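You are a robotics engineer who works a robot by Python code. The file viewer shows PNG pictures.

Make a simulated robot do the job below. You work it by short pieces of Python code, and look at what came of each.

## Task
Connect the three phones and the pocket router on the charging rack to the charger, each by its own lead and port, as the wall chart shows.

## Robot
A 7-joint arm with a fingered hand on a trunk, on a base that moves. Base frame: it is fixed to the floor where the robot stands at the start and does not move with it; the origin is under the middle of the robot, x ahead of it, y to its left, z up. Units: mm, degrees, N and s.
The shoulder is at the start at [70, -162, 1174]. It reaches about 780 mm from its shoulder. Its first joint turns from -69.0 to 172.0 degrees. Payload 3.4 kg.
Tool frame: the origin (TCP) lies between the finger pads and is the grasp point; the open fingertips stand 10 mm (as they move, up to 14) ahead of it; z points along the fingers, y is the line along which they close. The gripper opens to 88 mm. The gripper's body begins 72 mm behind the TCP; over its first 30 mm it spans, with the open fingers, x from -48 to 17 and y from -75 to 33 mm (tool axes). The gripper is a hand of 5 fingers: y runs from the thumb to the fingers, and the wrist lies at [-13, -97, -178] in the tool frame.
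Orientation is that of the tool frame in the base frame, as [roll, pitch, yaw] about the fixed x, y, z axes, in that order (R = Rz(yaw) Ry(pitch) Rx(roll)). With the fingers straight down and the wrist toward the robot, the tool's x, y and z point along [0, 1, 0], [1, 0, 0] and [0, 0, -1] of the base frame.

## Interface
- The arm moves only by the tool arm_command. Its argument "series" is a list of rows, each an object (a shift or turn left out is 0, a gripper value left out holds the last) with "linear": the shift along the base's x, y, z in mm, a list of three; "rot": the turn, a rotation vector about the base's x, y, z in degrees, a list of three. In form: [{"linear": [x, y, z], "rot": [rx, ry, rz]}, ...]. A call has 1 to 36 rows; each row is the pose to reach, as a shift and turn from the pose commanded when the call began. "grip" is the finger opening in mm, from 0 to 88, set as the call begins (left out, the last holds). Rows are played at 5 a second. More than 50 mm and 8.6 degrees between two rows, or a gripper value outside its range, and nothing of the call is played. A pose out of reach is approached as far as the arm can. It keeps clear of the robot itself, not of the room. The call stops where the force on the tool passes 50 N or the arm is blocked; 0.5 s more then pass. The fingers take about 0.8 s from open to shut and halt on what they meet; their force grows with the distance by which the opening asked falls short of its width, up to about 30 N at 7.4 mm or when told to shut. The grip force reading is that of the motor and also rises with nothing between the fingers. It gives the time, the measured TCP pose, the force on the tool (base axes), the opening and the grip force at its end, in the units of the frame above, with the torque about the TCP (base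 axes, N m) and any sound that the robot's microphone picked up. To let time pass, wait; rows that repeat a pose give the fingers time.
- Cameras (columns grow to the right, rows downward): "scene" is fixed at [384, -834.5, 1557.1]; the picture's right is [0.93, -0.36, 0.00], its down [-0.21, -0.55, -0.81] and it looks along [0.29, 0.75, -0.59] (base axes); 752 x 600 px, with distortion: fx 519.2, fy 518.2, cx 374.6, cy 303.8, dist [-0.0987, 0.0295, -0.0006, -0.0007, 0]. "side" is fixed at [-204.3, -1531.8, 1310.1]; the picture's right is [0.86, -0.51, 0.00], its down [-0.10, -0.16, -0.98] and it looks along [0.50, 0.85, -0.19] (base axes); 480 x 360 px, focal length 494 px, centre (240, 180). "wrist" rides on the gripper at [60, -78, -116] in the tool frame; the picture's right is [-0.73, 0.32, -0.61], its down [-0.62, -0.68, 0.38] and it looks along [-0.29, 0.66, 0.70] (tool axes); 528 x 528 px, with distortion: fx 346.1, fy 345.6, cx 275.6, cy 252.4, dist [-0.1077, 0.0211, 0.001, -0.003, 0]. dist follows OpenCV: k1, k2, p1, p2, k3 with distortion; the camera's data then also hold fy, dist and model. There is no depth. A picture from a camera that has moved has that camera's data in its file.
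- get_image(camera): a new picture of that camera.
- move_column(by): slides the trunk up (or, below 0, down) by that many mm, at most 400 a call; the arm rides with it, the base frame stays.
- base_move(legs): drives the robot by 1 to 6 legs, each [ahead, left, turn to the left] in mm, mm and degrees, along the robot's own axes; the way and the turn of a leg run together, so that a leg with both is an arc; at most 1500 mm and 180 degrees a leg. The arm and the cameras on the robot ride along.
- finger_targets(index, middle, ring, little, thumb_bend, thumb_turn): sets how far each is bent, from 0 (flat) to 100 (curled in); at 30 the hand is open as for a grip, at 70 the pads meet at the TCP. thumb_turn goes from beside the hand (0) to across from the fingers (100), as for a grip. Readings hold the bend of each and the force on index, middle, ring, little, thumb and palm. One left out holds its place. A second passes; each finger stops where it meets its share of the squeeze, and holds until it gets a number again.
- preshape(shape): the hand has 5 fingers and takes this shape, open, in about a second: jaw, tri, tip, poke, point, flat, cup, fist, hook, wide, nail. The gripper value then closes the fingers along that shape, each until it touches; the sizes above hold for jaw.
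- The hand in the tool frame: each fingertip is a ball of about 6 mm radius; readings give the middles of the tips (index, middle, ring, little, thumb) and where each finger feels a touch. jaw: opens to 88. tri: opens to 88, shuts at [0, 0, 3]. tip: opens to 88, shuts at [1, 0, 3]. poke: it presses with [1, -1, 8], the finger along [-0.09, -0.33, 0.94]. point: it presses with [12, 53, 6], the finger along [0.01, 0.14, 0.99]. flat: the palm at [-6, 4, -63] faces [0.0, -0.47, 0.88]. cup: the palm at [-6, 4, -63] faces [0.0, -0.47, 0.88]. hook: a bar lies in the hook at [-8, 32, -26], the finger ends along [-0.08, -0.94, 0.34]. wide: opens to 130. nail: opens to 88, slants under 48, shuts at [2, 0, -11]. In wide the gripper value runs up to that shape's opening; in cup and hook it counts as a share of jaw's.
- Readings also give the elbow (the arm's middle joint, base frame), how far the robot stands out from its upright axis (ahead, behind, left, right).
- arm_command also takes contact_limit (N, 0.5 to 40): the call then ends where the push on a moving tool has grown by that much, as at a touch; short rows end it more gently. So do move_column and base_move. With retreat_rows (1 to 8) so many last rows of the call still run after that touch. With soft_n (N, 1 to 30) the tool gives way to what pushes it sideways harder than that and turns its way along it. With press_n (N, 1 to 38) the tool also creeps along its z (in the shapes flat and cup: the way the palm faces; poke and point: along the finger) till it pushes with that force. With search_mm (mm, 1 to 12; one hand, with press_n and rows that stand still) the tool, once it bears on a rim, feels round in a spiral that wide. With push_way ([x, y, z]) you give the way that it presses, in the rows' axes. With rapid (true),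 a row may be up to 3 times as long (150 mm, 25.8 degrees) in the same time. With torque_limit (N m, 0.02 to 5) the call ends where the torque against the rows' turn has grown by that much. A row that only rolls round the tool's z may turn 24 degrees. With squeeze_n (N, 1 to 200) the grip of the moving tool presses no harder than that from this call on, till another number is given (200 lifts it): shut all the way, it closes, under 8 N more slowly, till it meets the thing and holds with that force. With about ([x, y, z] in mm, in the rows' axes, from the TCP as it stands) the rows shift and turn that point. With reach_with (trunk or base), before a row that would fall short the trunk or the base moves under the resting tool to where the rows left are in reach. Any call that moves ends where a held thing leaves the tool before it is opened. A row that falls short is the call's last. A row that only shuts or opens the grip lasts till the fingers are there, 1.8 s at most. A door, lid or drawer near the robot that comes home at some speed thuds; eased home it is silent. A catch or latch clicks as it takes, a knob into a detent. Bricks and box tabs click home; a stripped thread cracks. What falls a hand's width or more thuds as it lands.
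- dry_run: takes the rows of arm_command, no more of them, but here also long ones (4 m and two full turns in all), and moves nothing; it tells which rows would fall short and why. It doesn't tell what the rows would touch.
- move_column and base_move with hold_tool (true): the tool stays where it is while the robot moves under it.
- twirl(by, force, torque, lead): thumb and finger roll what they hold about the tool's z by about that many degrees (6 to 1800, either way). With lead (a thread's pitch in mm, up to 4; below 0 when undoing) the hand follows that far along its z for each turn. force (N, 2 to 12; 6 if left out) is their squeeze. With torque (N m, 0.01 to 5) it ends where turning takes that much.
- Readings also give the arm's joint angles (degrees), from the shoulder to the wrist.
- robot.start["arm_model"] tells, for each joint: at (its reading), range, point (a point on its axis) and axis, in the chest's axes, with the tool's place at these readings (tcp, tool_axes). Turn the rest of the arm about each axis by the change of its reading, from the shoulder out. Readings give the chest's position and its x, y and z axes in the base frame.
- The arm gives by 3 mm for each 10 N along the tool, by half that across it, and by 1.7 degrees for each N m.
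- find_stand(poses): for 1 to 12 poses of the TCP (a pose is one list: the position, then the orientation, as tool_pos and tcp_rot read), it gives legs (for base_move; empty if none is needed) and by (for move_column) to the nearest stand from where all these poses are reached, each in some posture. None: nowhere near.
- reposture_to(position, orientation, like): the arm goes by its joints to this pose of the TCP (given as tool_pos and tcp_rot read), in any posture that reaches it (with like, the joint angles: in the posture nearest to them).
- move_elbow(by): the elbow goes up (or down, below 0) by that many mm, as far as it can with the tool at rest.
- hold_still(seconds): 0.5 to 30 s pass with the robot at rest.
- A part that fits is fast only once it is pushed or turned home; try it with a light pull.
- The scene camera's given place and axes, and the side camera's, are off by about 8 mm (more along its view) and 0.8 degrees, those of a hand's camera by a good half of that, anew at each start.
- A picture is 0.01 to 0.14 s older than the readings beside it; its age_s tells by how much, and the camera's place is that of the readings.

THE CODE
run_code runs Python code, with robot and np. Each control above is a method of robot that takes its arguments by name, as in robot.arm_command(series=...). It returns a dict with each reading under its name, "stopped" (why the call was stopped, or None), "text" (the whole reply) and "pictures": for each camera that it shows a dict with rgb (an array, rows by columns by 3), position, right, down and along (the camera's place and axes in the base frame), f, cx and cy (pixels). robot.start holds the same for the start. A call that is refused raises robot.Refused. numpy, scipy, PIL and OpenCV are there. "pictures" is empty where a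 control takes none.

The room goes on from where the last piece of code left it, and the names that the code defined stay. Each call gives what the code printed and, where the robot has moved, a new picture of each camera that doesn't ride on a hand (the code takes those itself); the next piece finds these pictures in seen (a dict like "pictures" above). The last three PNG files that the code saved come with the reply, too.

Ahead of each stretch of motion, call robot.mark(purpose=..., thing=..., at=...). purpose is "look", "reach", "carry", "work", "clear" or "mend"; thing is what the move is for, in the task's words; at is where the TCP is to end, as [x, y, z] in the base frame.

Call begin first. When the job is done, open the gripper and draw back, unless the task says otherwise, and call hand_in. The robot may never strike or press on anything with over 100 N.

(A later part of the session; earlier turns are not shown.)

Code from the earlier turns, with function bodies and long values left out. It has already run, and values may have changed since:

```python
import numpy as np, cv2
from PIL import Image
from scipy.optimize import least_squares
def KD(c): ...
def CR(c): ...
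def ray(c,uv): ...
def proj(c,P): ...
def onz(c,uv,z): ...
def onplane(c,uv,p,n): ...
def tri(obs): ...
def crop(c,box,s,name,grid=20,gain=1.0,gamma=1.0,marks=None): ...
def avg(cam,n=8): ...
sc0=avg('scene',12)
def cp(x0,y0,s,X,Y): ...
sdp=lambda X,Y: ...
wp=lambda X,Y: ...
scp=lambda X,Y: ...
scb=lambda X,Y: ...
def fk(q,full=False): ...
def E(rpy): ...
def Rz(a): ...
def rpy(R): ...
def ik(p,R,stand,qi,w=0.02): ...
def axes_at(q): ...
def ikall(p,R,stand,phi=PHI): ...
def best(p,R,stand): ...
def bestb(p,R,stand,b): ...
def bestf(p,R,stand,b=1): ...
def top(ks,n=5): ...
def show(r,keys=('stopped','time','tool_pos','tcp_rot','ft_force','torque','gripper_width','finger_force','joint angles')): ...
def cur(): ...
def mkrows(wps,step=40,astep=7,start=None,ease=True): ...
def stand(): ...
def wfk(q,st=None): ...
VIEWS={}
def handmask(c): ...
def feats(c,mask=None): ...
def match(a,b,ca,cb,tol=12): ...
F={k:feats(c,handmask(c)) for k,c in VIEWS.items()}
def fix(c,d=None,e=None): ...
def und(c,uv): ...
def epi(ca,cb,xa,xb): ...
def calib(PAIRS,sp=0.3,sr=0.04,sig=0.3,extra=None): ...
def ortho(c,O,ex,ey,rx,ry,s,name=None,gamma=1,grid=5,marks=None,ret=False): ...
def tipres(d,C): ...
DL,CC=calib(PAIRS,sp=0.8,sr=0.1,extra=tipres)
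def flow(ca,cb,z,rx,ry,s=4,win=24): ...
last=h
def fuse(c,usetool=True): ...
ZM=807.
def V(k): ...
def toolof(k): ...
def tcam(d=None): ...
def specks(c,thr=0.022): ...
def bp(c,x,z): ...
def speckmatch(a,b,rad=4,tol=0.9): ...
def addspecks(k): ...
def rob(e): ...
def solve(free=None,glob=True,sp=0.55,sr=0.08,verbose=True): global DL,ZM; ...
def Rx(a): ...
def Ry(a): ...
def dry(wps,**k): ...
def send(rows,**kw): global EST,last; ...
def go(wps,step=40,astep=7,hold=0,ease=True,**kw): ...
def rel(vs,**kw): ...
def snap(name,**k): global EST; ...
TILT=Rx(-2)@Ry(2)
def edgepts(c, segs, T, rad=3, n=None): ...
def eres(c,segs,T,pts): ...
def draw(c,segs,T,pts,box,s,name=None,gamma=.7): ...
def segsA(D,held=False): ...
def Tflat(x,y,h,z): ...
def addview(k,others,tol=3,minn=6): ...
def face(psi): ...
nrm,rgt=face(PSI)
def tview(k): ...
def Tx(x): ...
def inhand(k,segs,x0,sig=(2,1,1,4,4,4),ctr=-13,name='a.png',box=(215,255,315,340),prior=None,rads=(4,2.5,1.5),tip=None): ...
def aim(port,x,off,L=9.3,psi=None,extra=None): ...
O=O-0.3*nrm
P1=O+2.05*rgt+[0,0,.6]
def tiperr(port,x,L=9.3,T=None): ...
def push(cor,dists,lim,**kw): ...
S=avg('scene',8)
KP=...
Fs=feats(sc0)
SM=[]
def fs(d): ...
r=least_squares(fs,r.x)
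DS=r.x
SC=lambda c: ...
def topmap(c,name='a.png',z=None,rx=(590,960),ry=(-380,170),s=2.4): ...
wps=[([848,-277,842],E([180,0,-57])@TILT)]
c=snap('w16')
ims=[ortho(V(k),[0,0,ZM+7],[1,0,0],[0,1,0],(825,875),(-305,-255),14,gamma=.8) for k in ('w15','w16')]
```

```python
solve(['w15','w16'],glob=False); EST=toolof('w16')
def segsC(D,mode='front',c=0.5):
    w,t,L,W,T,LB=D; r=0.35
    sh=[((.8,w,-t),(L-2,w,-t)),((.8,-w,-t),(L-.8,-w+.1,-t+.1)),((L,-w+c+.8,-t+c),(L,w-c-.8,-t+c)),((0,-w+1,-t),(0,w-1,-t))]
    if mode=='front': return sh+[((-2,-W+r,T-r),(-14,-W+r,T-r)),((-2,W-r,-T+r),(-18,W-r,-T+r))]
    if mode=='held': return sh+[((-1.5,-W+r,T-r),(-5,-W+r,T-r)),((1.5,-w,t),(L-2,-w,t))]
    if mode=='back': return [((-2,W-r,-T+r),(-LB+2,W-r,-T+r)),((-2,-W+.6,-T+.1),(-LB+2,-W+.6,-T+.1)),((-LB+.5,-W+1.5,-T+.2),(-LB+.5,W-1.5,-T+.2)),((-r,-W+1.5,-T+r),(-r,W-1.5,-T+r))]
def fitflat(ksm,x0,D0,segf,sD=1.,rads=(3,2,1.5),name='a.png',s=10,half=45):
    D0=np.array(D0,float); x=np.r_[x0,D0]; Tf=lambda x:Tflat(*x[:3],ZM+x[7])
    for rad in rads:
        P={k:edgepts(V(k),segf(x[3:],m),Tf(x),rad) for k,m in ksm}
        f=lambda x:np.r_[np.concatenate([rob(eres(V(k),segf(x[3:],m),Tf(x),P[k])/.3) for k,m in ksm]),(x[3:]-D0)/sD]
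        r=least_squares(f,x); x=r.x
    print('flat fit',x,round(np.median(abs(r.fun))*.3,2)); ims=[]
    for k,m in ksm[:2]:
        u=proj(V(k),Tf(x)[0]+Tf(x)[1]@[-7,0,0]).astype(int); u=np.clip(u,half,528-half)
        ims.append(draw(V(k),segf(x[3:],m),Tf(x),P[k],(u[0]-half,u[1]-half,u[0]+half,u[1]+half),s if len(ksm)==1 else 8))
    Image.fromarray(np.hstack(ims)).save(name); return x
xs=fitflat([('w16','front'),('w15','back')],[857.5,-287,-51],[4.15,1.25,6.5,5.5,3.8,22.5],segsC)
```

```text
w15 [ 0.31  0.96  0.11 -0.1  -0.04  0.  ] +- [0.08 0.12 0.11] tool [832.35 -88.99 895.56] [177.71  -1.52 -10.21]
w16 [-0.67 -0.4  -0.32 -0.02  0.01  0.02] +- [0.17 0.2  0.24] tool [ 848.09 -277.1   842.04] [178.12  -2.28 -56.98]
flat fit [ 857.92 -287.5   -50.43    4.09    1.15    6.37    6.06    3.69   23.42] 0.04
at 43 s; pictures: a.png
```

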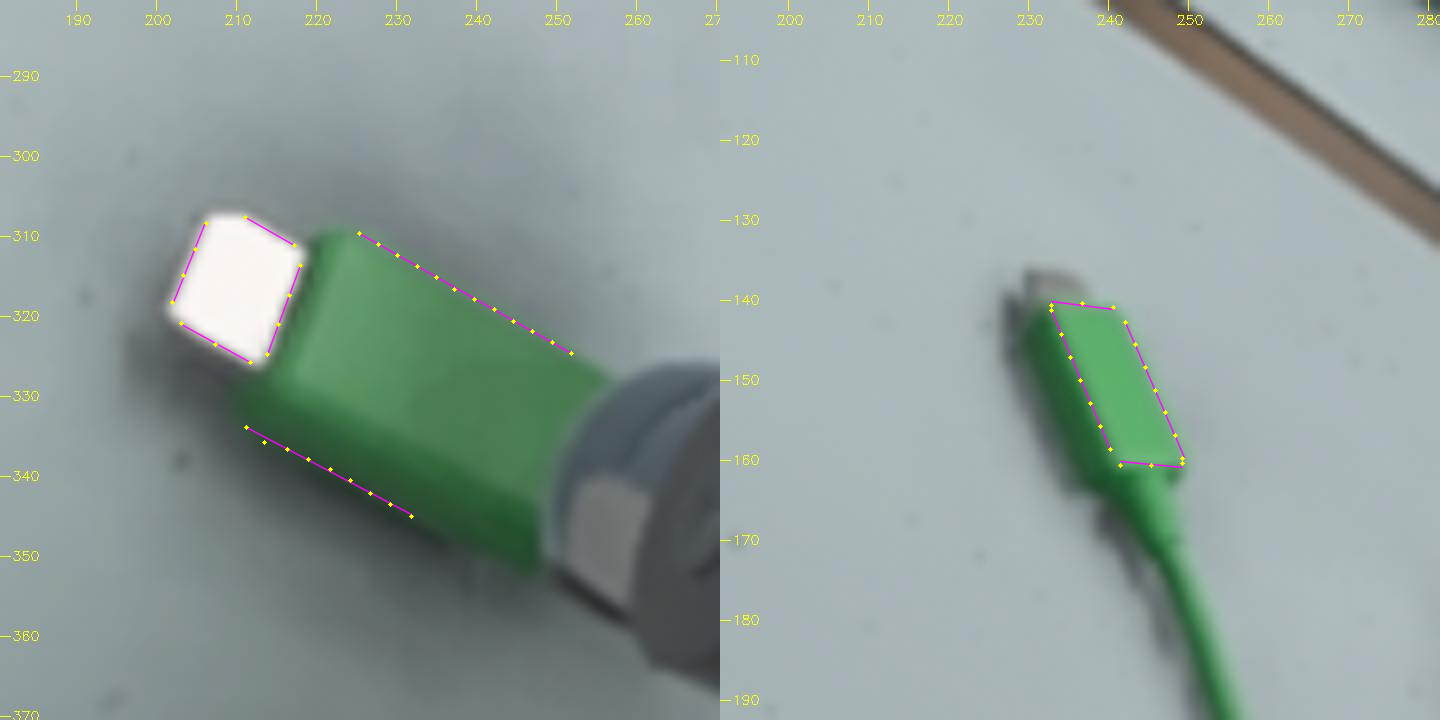

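```python
DC=xs[3:]
def gpose(x,back,tilt=np.eye(3),dz=0):
    a=np.radians(x[2]); return np.array([x[0]-back*np.cos(a),x[1]-back*np.sin(a),ZM+9.5+dz]),E([180,0,x[2]])@tilt
pg,Rg=gpose(xs,13.0); print(pg)
go([(pg+[0,0,4],Rg)],step=12)
c=snap('w17'); crop(c,(190,220,350,380),6,'a.png',10,gamma=.7)
print('off',pg-EST[0],last['fingertips'])
```

```text
[ 849.64 -277.48  812.58]
stopped: None | time: 43.7 | tool_pos: [848.9, -277.4, 817.0] | tcp_rot: [180.0, 0.2, -50.5] | ft_force: [-0.2, 0.1, 0.5] | torque: [0.0, 0.04, 0.01] | gripper_width: 22.4 | finger_force: 0.0 | joint angles: [-14.6, 60.9, -89.6, 47.5, -11.2, 43.9, -28.3]
speck links {'w15': 16, 'w16': 82}
w17 [ 0.23 -0.02  0.2  -0.08  0.02  0.  ] +- [0.09 0.11 0.1 ] tool [ 849.45 -276.6   817.11] [179.9    0.17 -50.49]
off [ 0.19 -0.88 -4.54] [[6.7, 17.2, 3.4], [-7.7, 17.1, 4.1], [-20.6, -5.7, -47.3], [-30.5, -6.9, -51.8], [-0.4, -16.7, 1.7]]
at 44 s; pictures: scene, side, a.png
```

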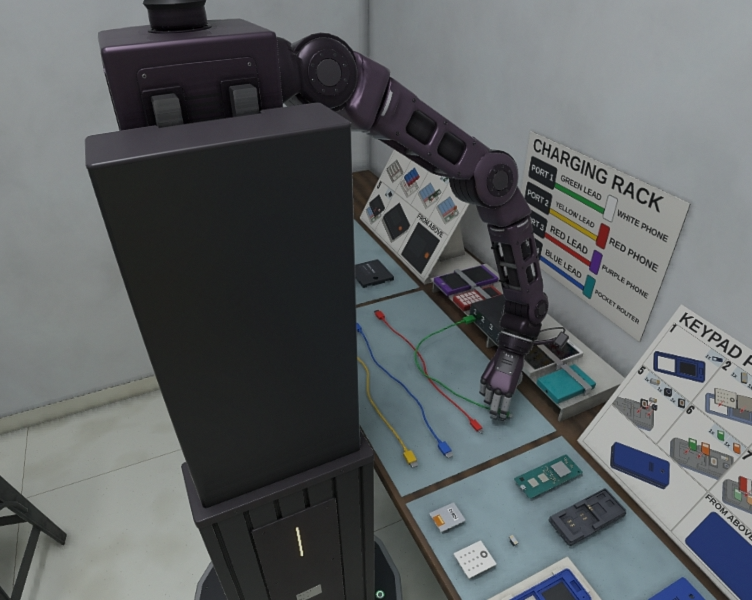

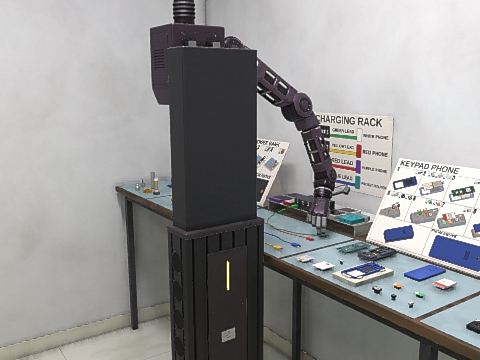

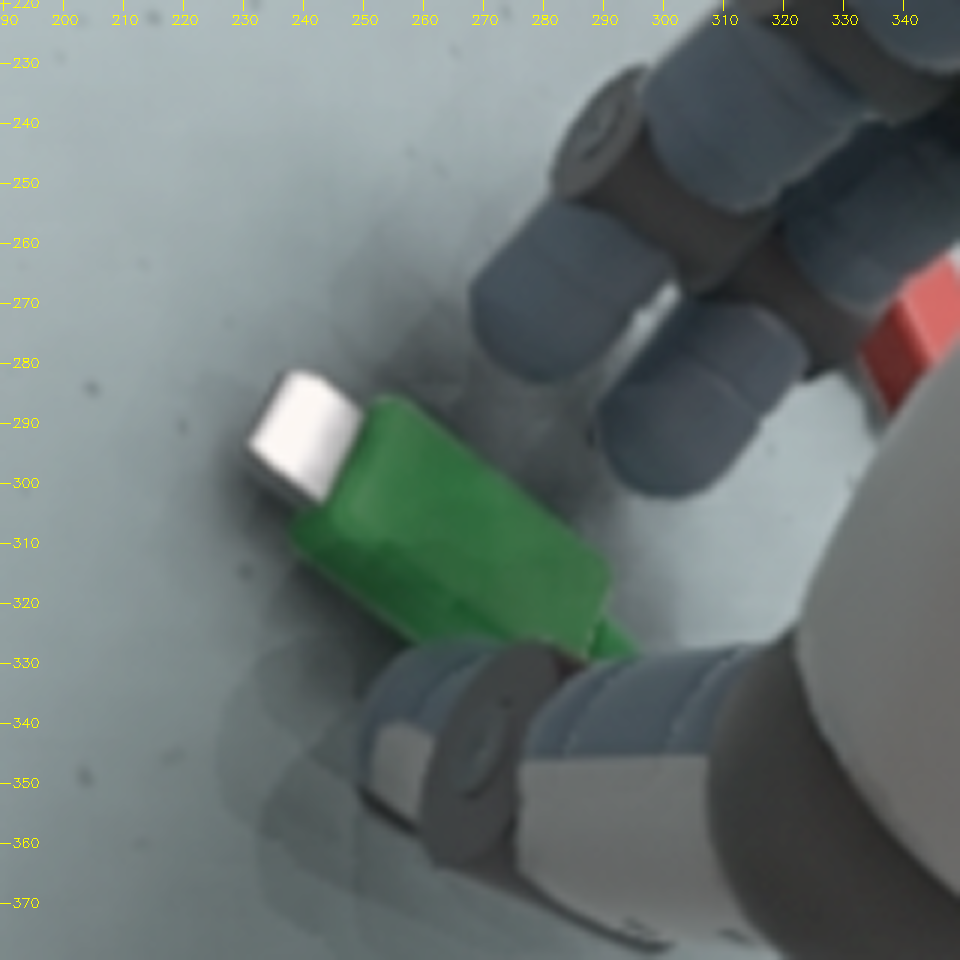

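```python
xs=fitflat([('w17','front'),('w16','front'),('w15','back')],xs[:3],DC,segsC,name='b.png'); DC=xs[3:]
pg,Rg=gpose(xs,13.0); d=pg-EST[0]; print(d)
rel([d*[1,1,.6],d])
send([{'linear':[0,0,0]}]*5,grip=0,squeeze_n=15,press_n=5)
print(last['finger forces'],last['fingertips'])
c=snap('w18')
def flat_in_tool(k,x):
    T=toolof(k); Tp=Tflat(*x[:3],ZM+x[7]); return np.r_[T[1].T@(Tp[0]-T[0]),rpy(T[1].T@Tp[1])]
pri=flat_in_tool('w18',xs); print(pri); pri[1]=0
xc=inhand('w18',segsC(DC,'held'),pri,sig=(2,.6,.5,3,2,5),prior=pri,tip=DC[2])
```

```text
flat fit [ 858.01 -287.51  -50.59    4.09    1.15    6.34    6.15    3.8    23.74] 0.1
[ 0.31 -0.86 -4.54]
stopped: None | time: 44.4 | tool_pos: [851.0, -278.2, 811.7] | tcp_rot: [180.0, 0.2, -50.5] | ft_force: [0.7, -0.6, 0.2] | torque: [0.01, 0.0, 0.01] | gripper_width: 22.4 | finger_force: 0.2 | joint angles: [-14.6, 59.5, -89.4, 45.1, -11.2, 45.0, -28.5]
stopped: None | time: 46.6 | tool_pos: [850.7, -279.7, 810.9] | tcp_rot: [-179.9, 0.1, -50.5] | ft_force: [0.9, 1.2, 5.5] | torque: [0.01, -0.05, 0.03] | gripper_width: 9.1 | finger_force: 15.0 | joint angles: [-14.7, 59.1, -89.4, 44.3, -11.2, 45.3, -28.6]
    mean force : [0.5, -0.1, 5.21]
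    touch : [[7.3, 5.9, 2.9], [-8.1, 3.5, 3.4], None, None, [1.4, -9.6, 3.7]]
[6.9, 7.1, 0.0, 0.0, 17.9, 0.0] [[6.3, 8.7, 2.5], [-8.8, 8.1, 3.1], [-21.3, -6.1, -52.4], [-30.5, -6.8, -58.1], [-0.2, -11.5, 1.5]]
speck links {'w15': 15, 'w16': 68, 'w17': 76}
w18 [-0.63  0.24  0.36 -0.05  0.08  0.02] +- [0.07 0.08 0.08] tool [ 850.04 -278.27  811.88] [179.94   0.07 -50.45]
[12.21 -0.27  4.99  0.06  0.07  0.14]
w18 in hand [12.08  0.87  5.49 -0.81 -1.51  2.69] +- [0.24 0.36 0.51 1.28 1.48 1.15] res 0.12 centre [-0.9   0.26  5.15] tip [18.4   1.17  5.66]
at 47 s; pictures: scene, side, b.png, a.png
```

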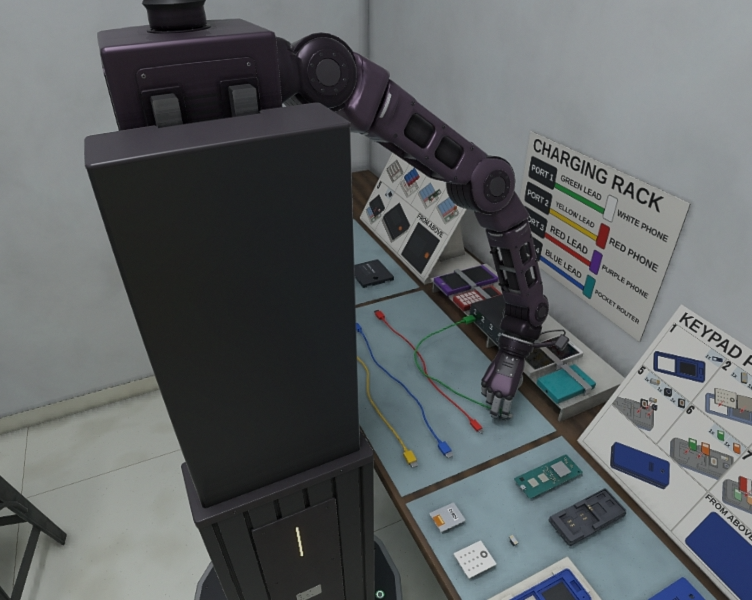

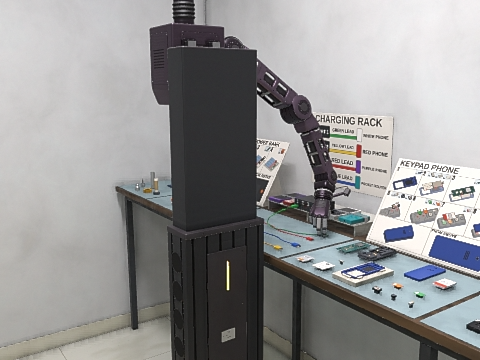

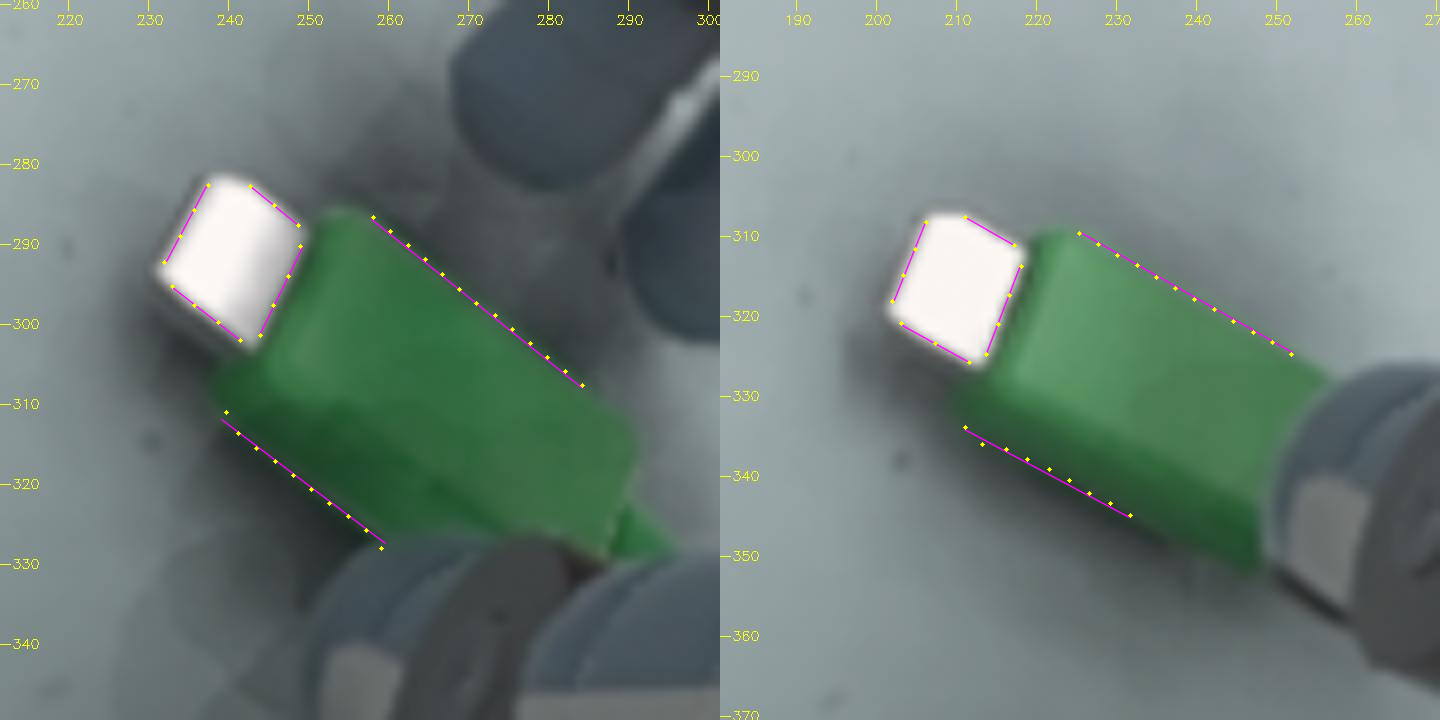

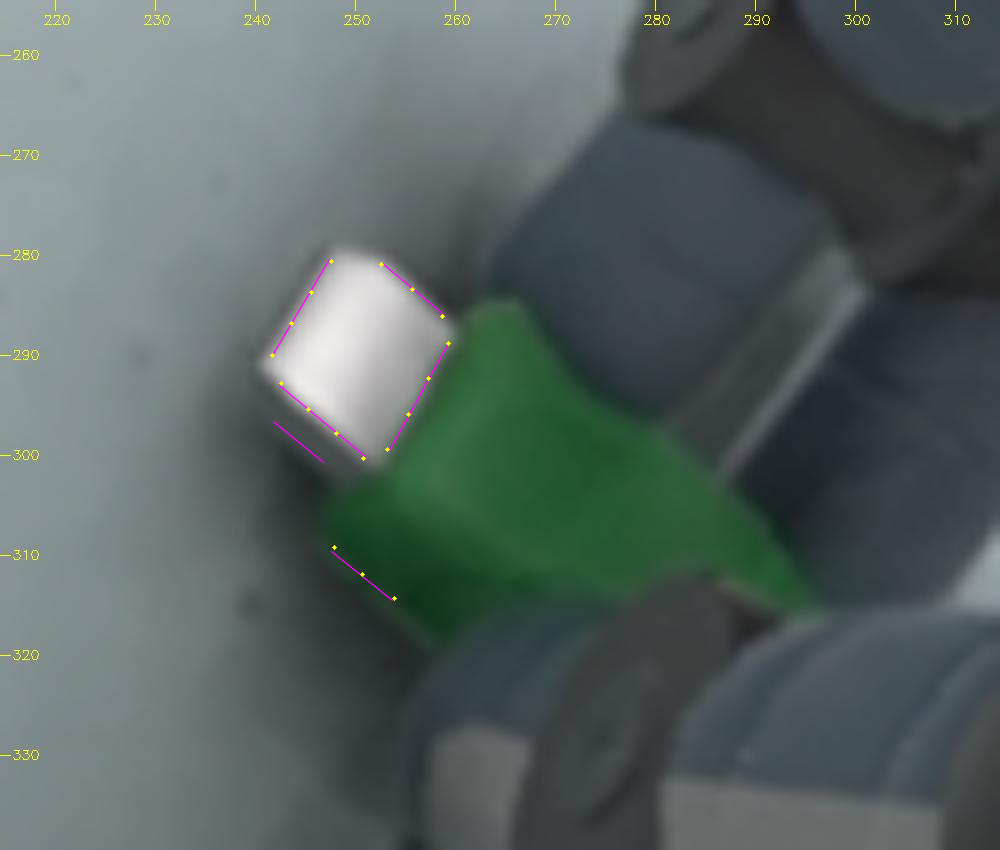

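```python
PW=np.array([924.2,-211.5,849.7])
robot.mark(purpose='carry',thing='green lead, phone plug to the white phone',at=[906,-212,855])
p,R=aim(PW,xc,65,L=DC[2]); print(p,rpy(R))
wps=[(EST[0]+[0,0,14],None),(p,R)]
go(wps,step=22,astep=7)
print(last['finger forces'],last['fingertips'])
c=snap('w19'); crop(c,(0,0,528,528),2,'b.png',50,gamma=.8)
xc=inhand('w19',segsC(DC,'held'),xc,sig=(2,.4,.5,4,3,5),prior=pri+[0,0,.4,0,0,0],tip=DC[2])
```

```text
[ 840.78 -216.66  854.87] [-179.27   -1.54    6.37]
stopped: None | time: 49.2 | tool_pos: [839.6, -216.6, 855.5] | tcp_rot: [-179.1, -1.5, 6.4] | ft_force: [0.0, 0.2, -0.5] | torque: [0.04, 0.0, -0.03] | gripper_width: 8.3 | finger_force: 15.1 | joint angles: [22.9, 72.0, -123.0, 89.6, -112.3, 29.6, 34.8]
    touch : [[6.1, 5.5, 3.2], [-7.0, 4.5, 2.8], None, None, [-0.3, -8.0, 1.9]]
[5.8, 7.7, 0.0, 0.1, 13.4, 0.0] [[7.0, 9.1, 3.1], [-6.5, 7.8, 2.6], [-21.2, -4.1, -55.0], [-31.1, -4.2, -58.9], [-0.2, -11.5, 1.5]]
speck links {'w9': 7, 'w15': 26, 'w16': 33, 'w17': 32, 'w18': 24}
w19 [ 0.29  0.22 -0.37  0.02  0.   -0.02] +- [0.17 0.1  0.13] tool [ 840.05 -215.34  855.16] [-179.05   -1.48    6.41]
w19 in hand [13.06  0.27  5.59  2.25 -1.13  1.39] +- [0.24 0.35 0.52 1.38 1.77 1.28] res 0.12 centre [ 0.07 -0.04  5.34] tip [19.39  0.42  5.72]
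at 49 s; pictures: scene, side, b.png, a.png
```

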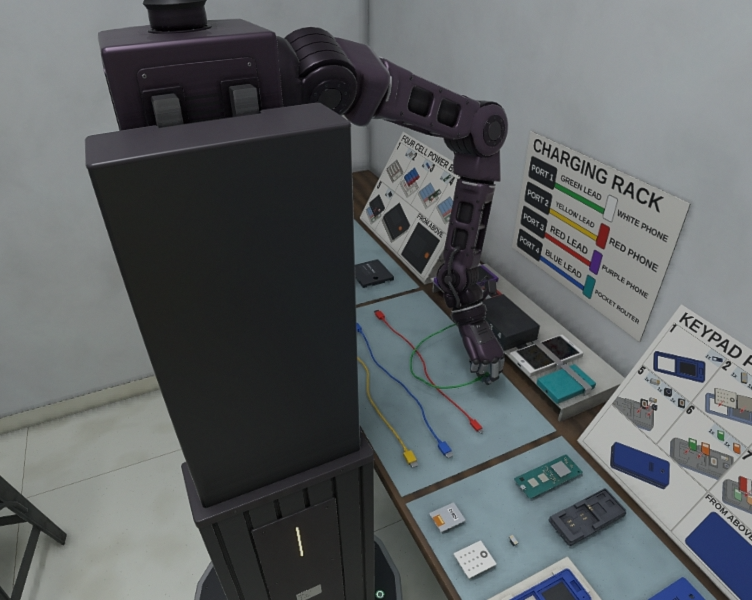

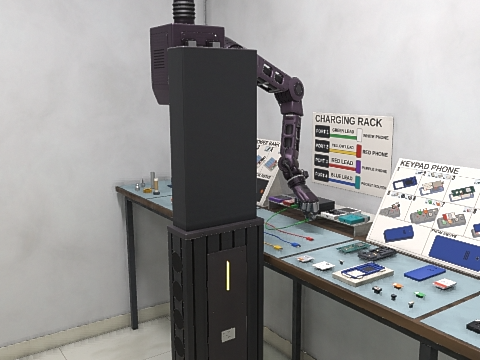

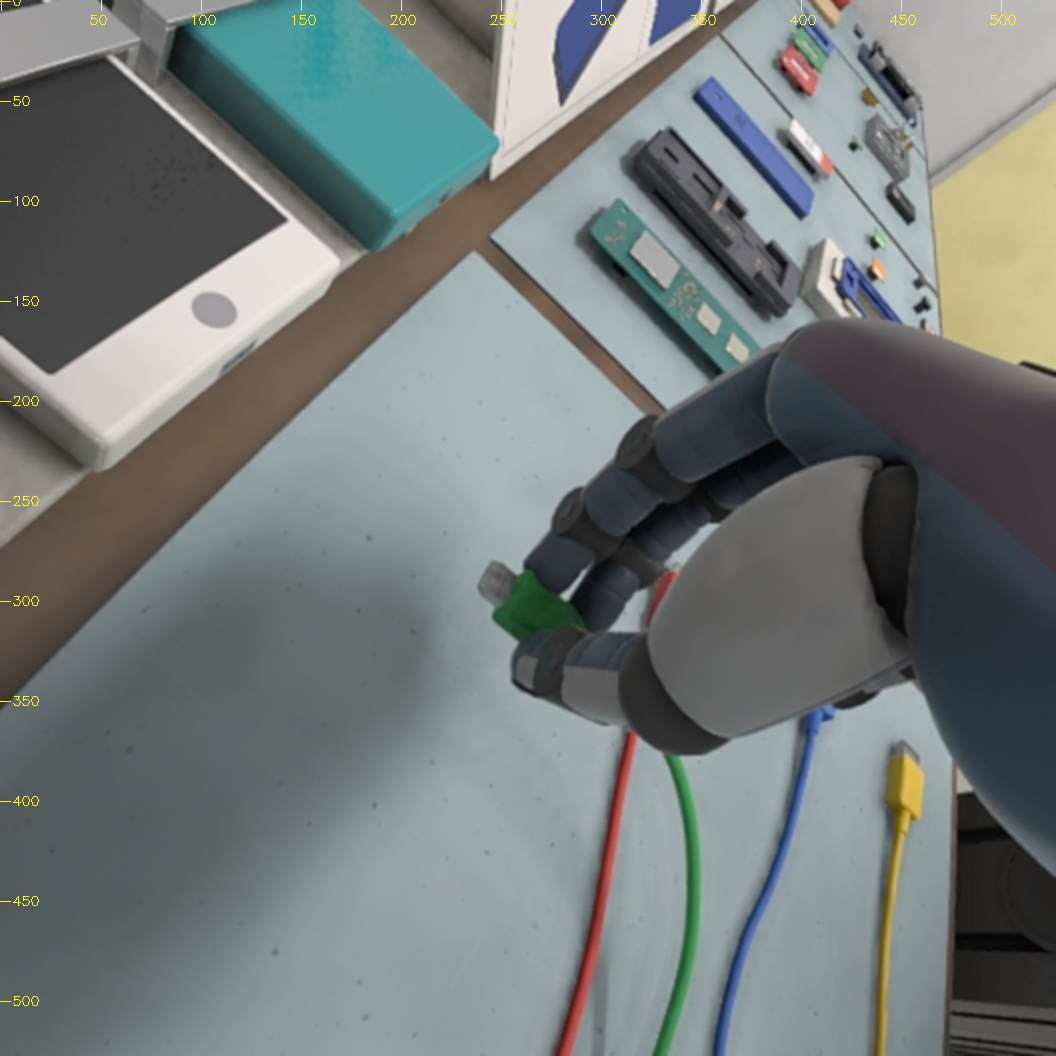

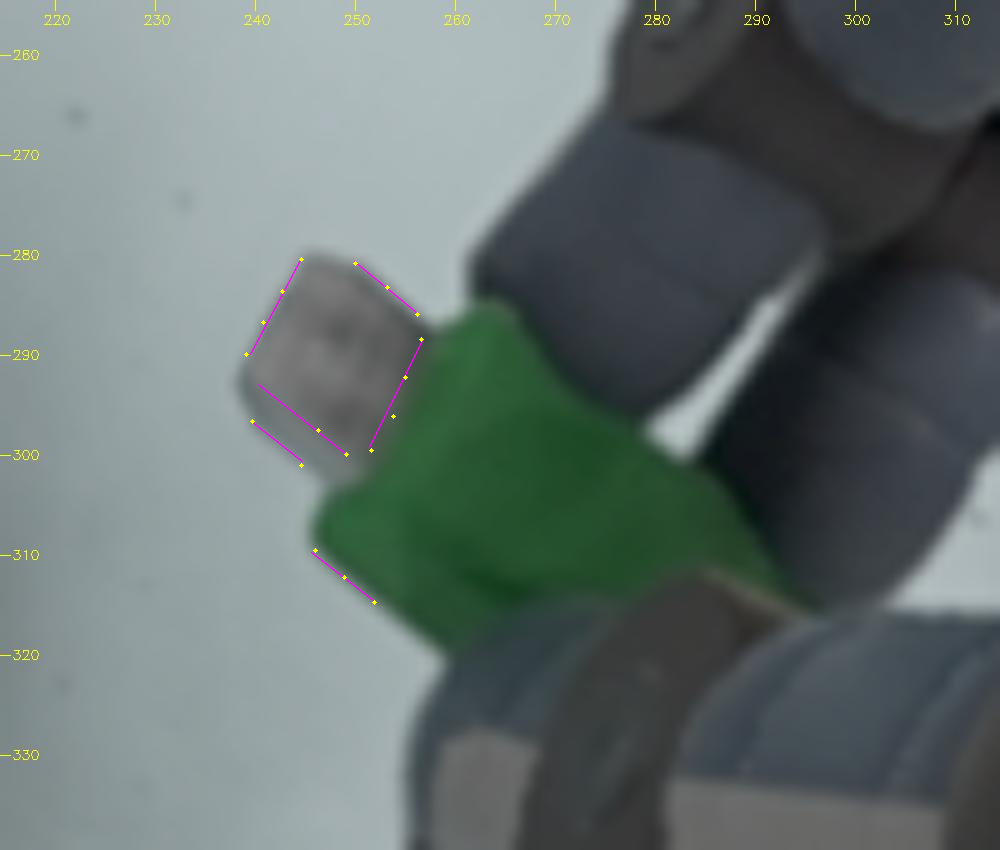

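```python
solve(verbose=False); print(DL,ZM); EST=toolof('w19'); print(EST[0])
crop(VIEWS['w19'],(90,130,150,200),14,'a.png',5,gamma=1.5)
crop(VIEWS['w19'],(195,70,255,130),14,'b.png',5,gamma=.9)
def blob(c,uv,r=4,dark=True):
    x,y=int(round(uv[0])),int(round(uv[1])); g=c['rgb'][y-r:y+r+1,x-r:x+r+1].astype(float).mean(2)
    bg=np.median(np.r_[g[0],g[-1],g[:,0],g[:,-1]]); w=np.clip((bg-g) if dark else (g-bg),0,None); w=np.clip(w-0.3*w.max(),0,None)
    Y,X=np.mgrid[y-r:y+r+1,x-r:x+r+1]; return np.array([(w*X).sum(),(w*Y).sum()])/w.sum()
u3=blob(VIEWS['w3'],(486,431.7)); us=blob(sc0,scp(753,877),3); print(u3,us)
print(tri([(V('w3'),u3),(V('w19'),(119.3,178.2))]),tri([(V('w3'),u3),(SC(sc0),us)]),tri([(V('w3'),u3),(SC(sc0),us),(V('w19'),(119.3,178.2))]))
print('button',tri([(V('w19'),blob(VIEWS['w19'],(107,154.5),16)),(V('w15'),blob(VIEWS['w15'],(150,92.5),8)),(V('w3'),blob(VIEWS['w3'],(492,424.5),4))]))
ims=[ortho(V(k),O+[0,0,0.5],rgt,nrm,(120,290),(-10,30),8,grid=5,gamma=1.2) for k in ('w19','w15')]
Image.fromarray(np.vstack(ims)).save('c.png')
```

```text
[-4.67  4.65  3.32 -0.2  -0.   -0.13] 803.1039432015118
[ 840.14 -215.42  855.02]
[484.63 433.21] [517.39 365.72]
(array([ 924.33, -213.37,  846.99]), [0.5, 0.5]) (array([ 922.24, -211.91,  847.3 ]), [0.9, 0.9]) (array([ 923.08, -212.2 ,  847.41]), [0.3, 1.7, 1.5])
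button (array([ 931.99, -206.81,  860.41]), [0.8, 1.2, 0.5])
at 49 s; pictures: a.png, b.png, c.png
```

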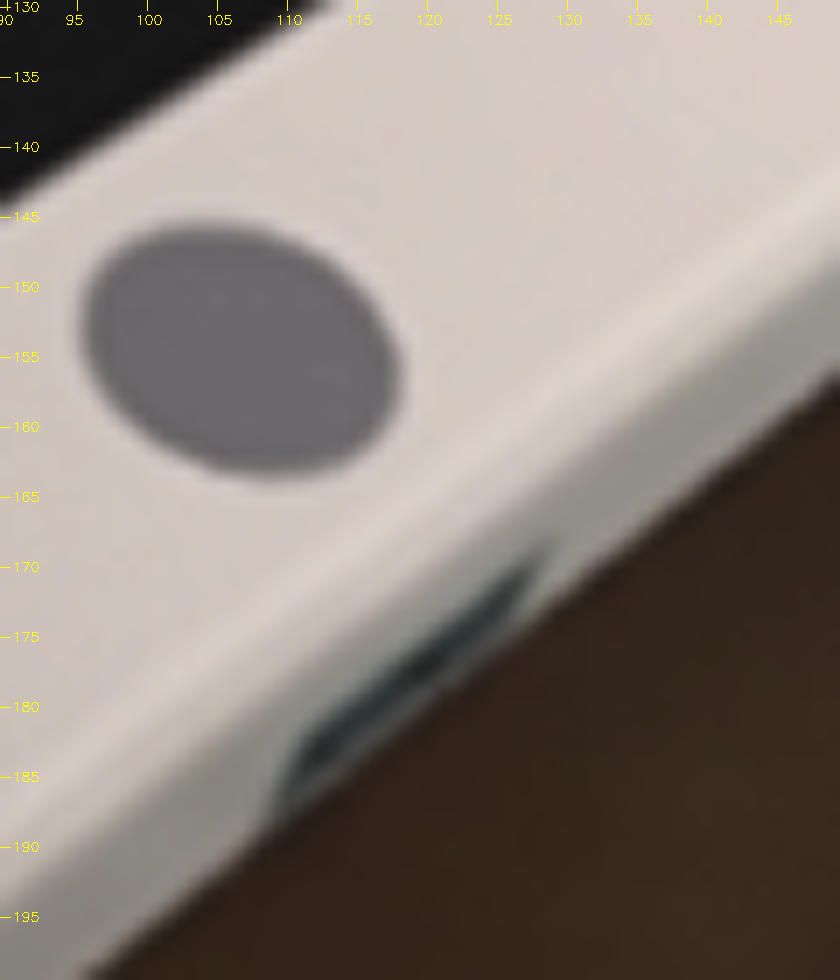

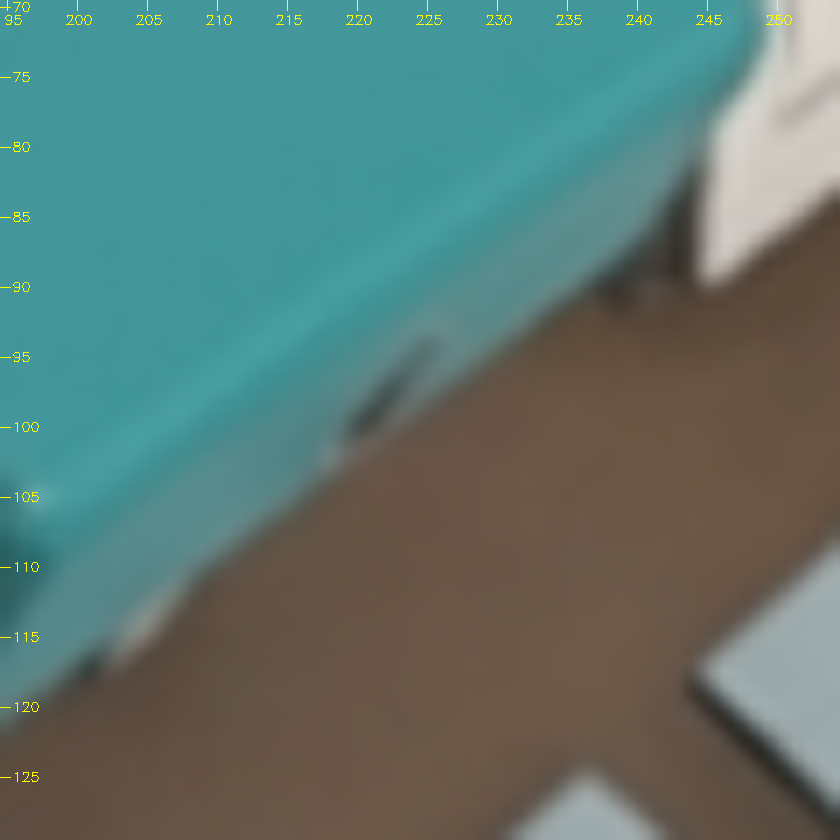

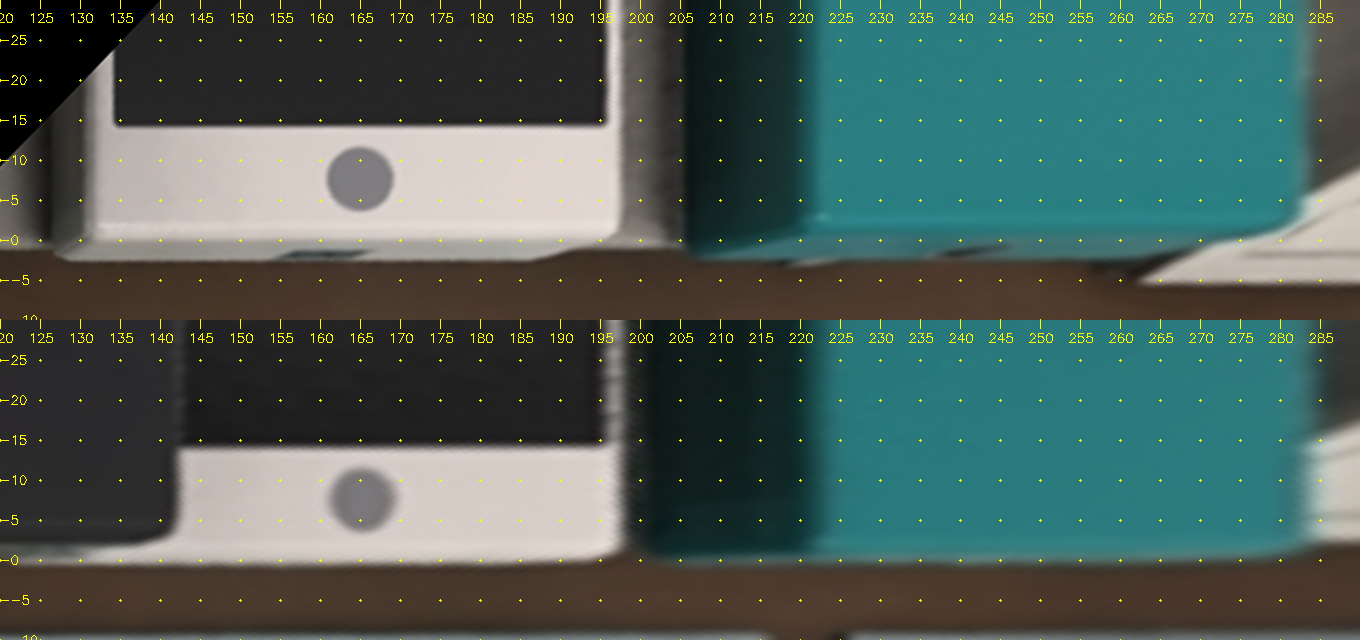

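```python
FC=lambda P:np.array([(P-O)@nrm,(P-O)@rgt,P[2]])
o3=(V('w3'),(486,431.7)); os_=(SC(sc0),scp(753,877)); o19=(V('w19'),(119,178.2))
for obs in ([o3,o19],[o3,os_],[o19,os_],[o3,os_,o19]):
    P,e=tri(obs); print(FC(P),e)
for o in (o3,os_,o19): print(FC(onplane(*o,O+165*rgt,rgt)))
o3=(V('w3'),(520,462.8)); os_=(SC(sc0),scp(975,1090)); o19=(V('w19'),(222.6,97.3))
for obs in ([o3,o19],[o3,os_],[o19,os_],[o3,os_,o19]):
    P,e=tri(obs); print('router',FC(P),e)
ims=[ortho(c_,O-0.3*nrm,rgt,[0,0,1],(125,205),(-14,5),16,grid=5,gamma=1.2) for c_ in (V('w19'),V('w3'),SC(sc0))]
Image.fromarray(np.vstack(ims)).save('c.png')
```

```text
[ -0.31 164.29 849.83] [0.1, 0.1]
[  0.01 164.75 849.58] [0.0, 0.0]
[ -0.14 164.69 849.49] [0.2, 0.2]
[ -0.11 164.68 849.55] [0.1, 0.1, 0.2]
[  0.15 165.   849.47]
[ -0.26 165.   849.87]
[ -0.15 165.   848.9 ]
router [ -0.22 247.66 851.53] [0.0, 0.0]
router [  0.54 249.4  850.88] [0.1, 0.1]
router [  0.34 249.27 850.66] [0.4, 0.4]
router [  0.37 249.27 850.76] [0.2, 0.3, 0.4]
at 49 s; pictures: c.png
```

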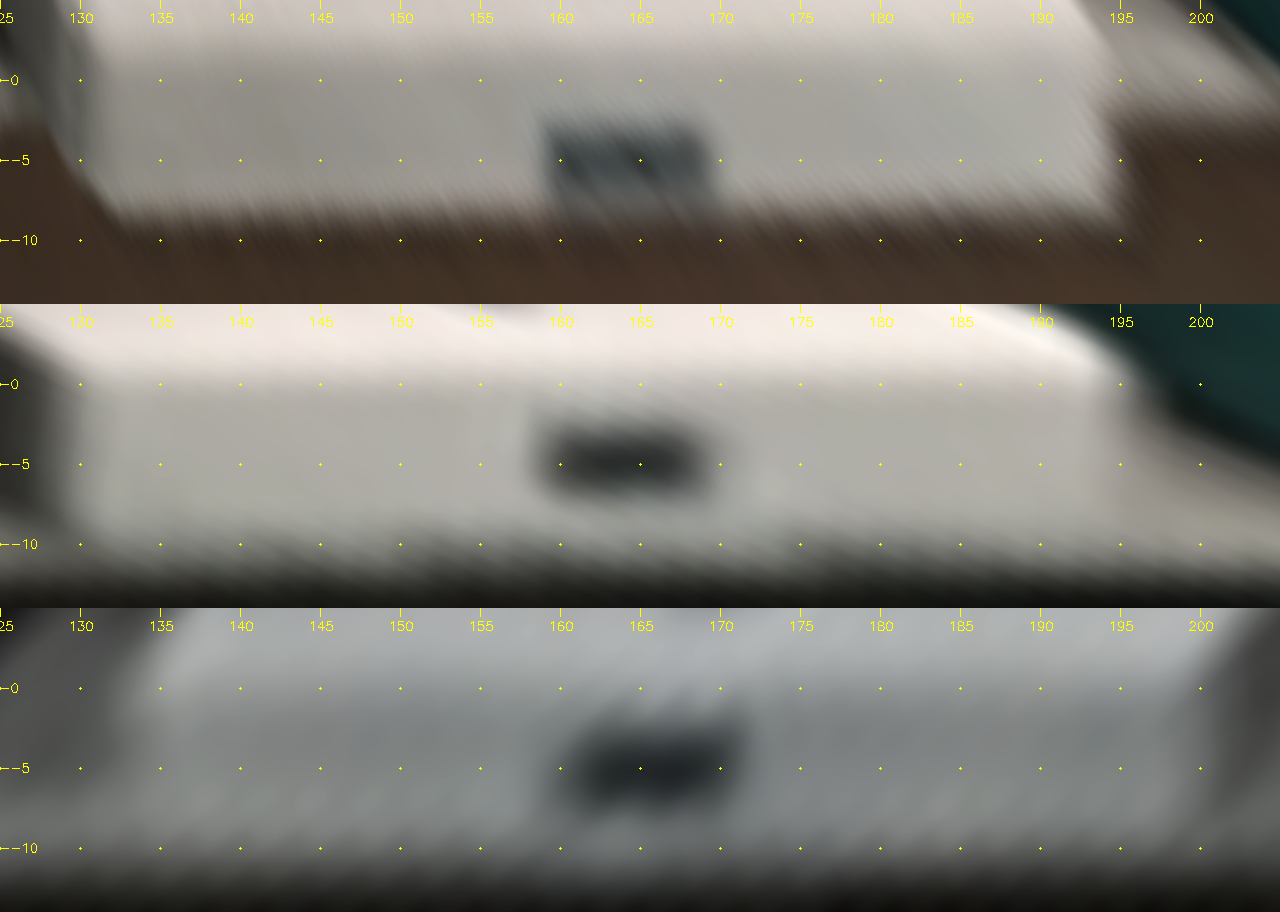

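```python
def port(a,r_,z): P=O+a*nrm+r_*rgt; P[2]=z; return P
PW=port(-.15,164.7,849.6); pric=pri+[0,0,.4,0,0,0]
p,R=aim(PW,xc,4.5,L=DC[2]); print(p,rpy(R))
go([(p,R)],step=16)
c=snap('w20'); crop(c,(150,200,350,380),5,'b.png',10,gamma=1)
xc=inhand('w20',segsC(DC,'held'),xc,sig=(2,.4,.5,3,2,5),prior=pric,tip=DC[2],rads=(2.5,2,1.5))
e=tiperr(PW,xc,DC[2])
```

```text
[ 900.21 -212.77  854.93] [177.73  -1.08   5.14]
stopped: None | time: 50.6 | tool_pos: [899.4, -213.4, 853.6] | tcp_rot: [177.7, -1.1, 5.4] | ft_force: [-0.2, -0.3, 0.1] | torque: [0.0, 0.01, 0.01] | gripper_width: 8.2 | finger_force: 14.7 | joint angles: [20.7, 71.6, -120.7, 74.9, -84.5, 30.7, 4.1]
    touch : [[6.7, 5.0, 3.1], [-5.8, 5.2, 2.7], None, None, [0.3, -8.4, 1.8]]
speck links {'w15': 11, 'w16': 12, 'w17': 15, 'w18': 11, 'w19': 15}
w20 [ 0.05  0.07 -0.7  -0.07 -0.01 -0.01] +- [0.13 0.18 0.16] tool [ 899.29 -212.5   853.59] [177.55  -1.06   5.47]
w20 in hand [13.32  0.02  5.57  1.72 -1.16  0.64] +- [0.23 0.34 0.5  1.25 1.57 1.24] res 0.2 centre [ 0.32 -0.12  5.31] tip [19.65  0.09  5.7 ]
tip: ahead -5.15 right -0.77 up -1.33 plug rpy vs port [-0.72 -0.07 -1.08]
at 51 s; pictures: scene, side, b.png, a.png
```

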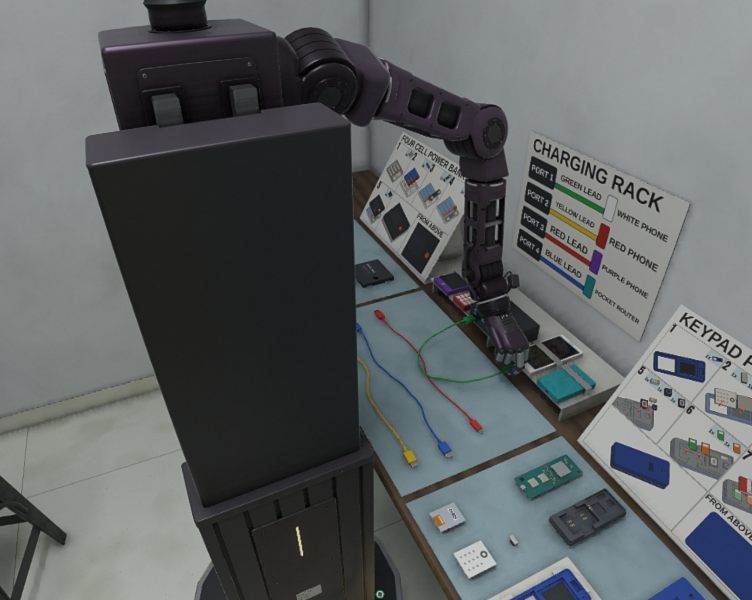

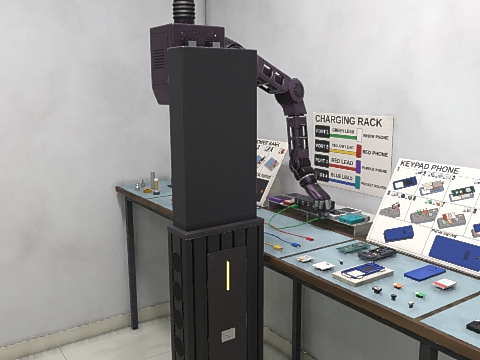

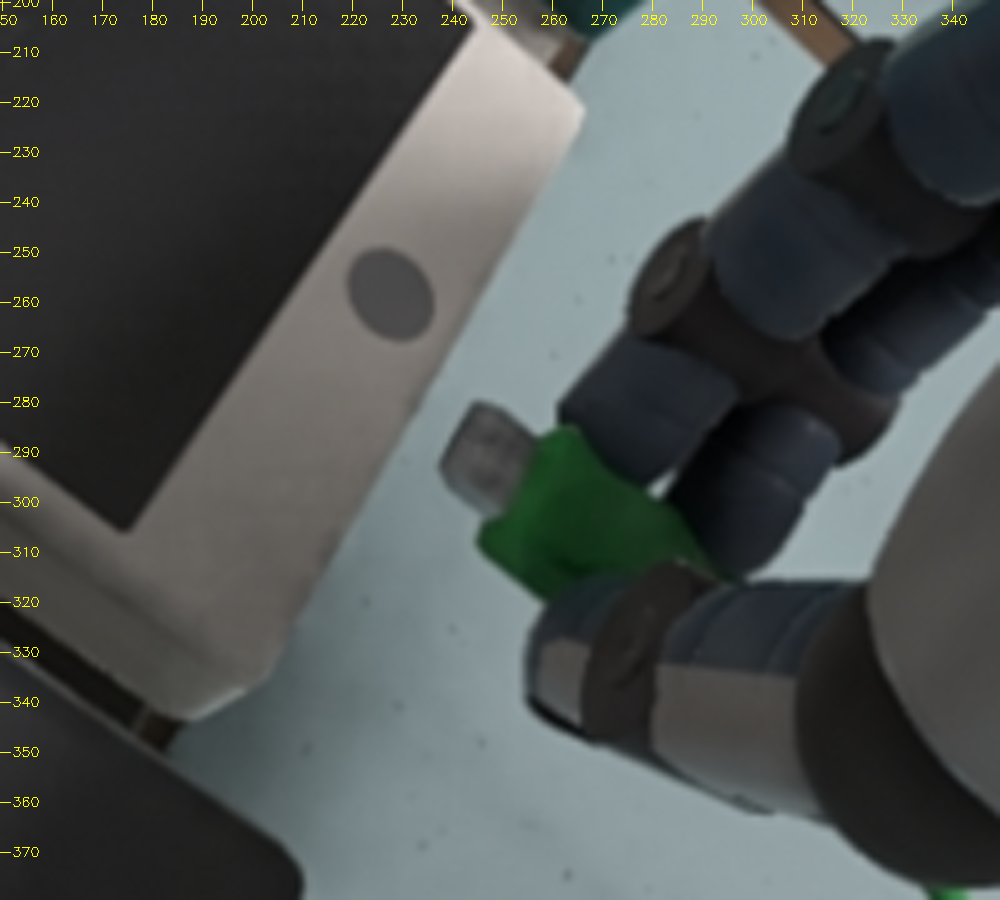

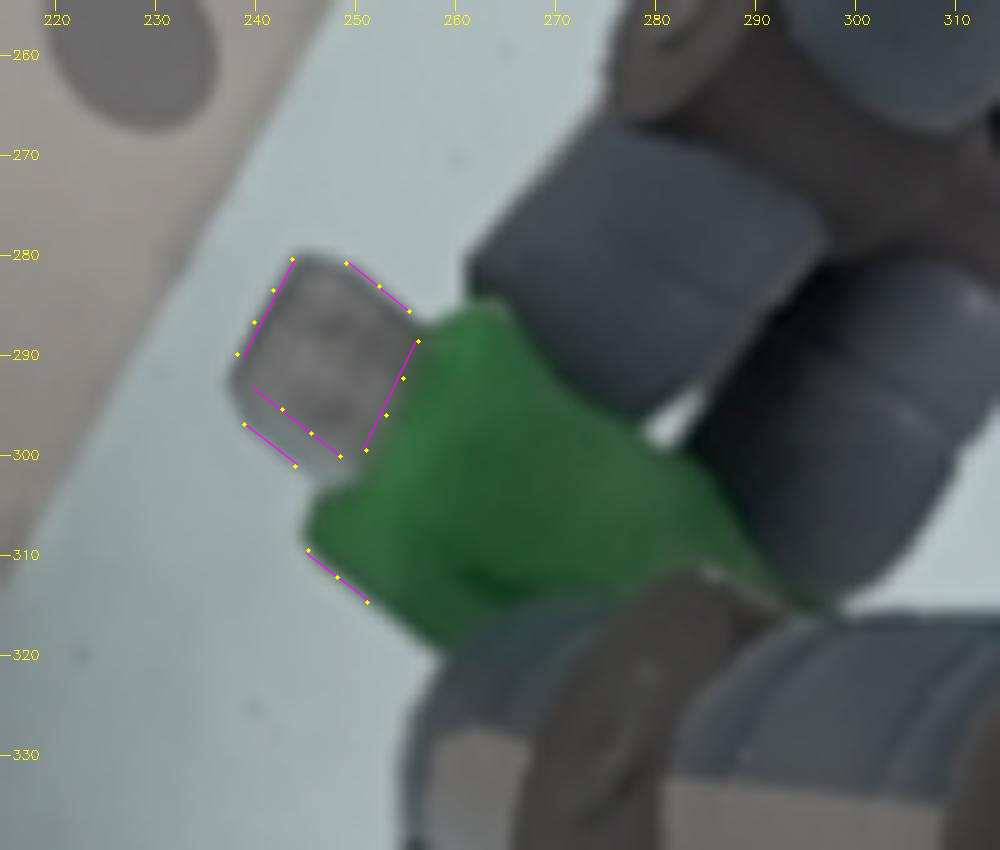

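```python
BW=port(7.6,165.0,855.5); print(proj(c,BW),FC(onz(c,(227.7,258.4),855.5)))
robot.mark(purpose='work',thing='green lead, phone plug into the white phone',at=[911,-212,855])
def nudge(e,to): return rel([(to-e[0])*nrm-e[1]*rgt-np.array([0,0,e[2]])])
nudge(e,-1.8)
c=snap('w21'); crop(c,(150,200,350,380),5,'b.png',10,gamma=1)
xc=inhand('w21',segsC(DC,'held'),xc,sig=(2,.4,.5,3,2,5),prior=pric,tip=DC[2],rads=(2,1.5))
e=tiperr(PW,xc,DC[2]); print(proj(c,BW))
```

```text
[227.   257.63] [  7.2  164.93 855.5 ]
stopped: None | time: 51.1 | tool_pos: [903.9, -215.3, 853.3] | tcp_rot: [177.7, -1.1, 5.4] | ft_force: [-0.1, -0.1, 0.1] | torque: [0.0, -0.02, 0.02] | gripper_width: 8.1 | finger_force: 15.2 | joint angles: [20.2, 71.6, -120.5, 74.0, -83.3, 30.5, 2.6]
    touch : [[7.7, 5.3, 3.4], [-5.9, 4.8, 3.9], None, None, [0.1, -8.2, 2.2]]
speck links {'w15': 7, 'w16': 8, 'w17': 11, 'w18': 8, 'w19': 9, 'w20': 29}
w21 [-0.37  0.7   0.29  0.02  0.02  0.04] +- [0.13 0.19 0.21] tool [ 903.5  -213.68  853.79] [177.65  -1.11   5.47]
w21 in hand [13.27 -0.23  5.32  1.73  0.24 -0.89] +- [0.23 0.33 0.48 1.21 1.48 1.15] res 0.07 centre [ 0.27 -0.03  5.37] tip [19.6  -0.33  5.29]
tip: ahead -1.09 right 0.24 up -0.73 plug rpy vs port [-0.64  1.31 -2.68]
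[233.12 266.86]
at 51 s; pictures: scene, side, b.png, a.png
```

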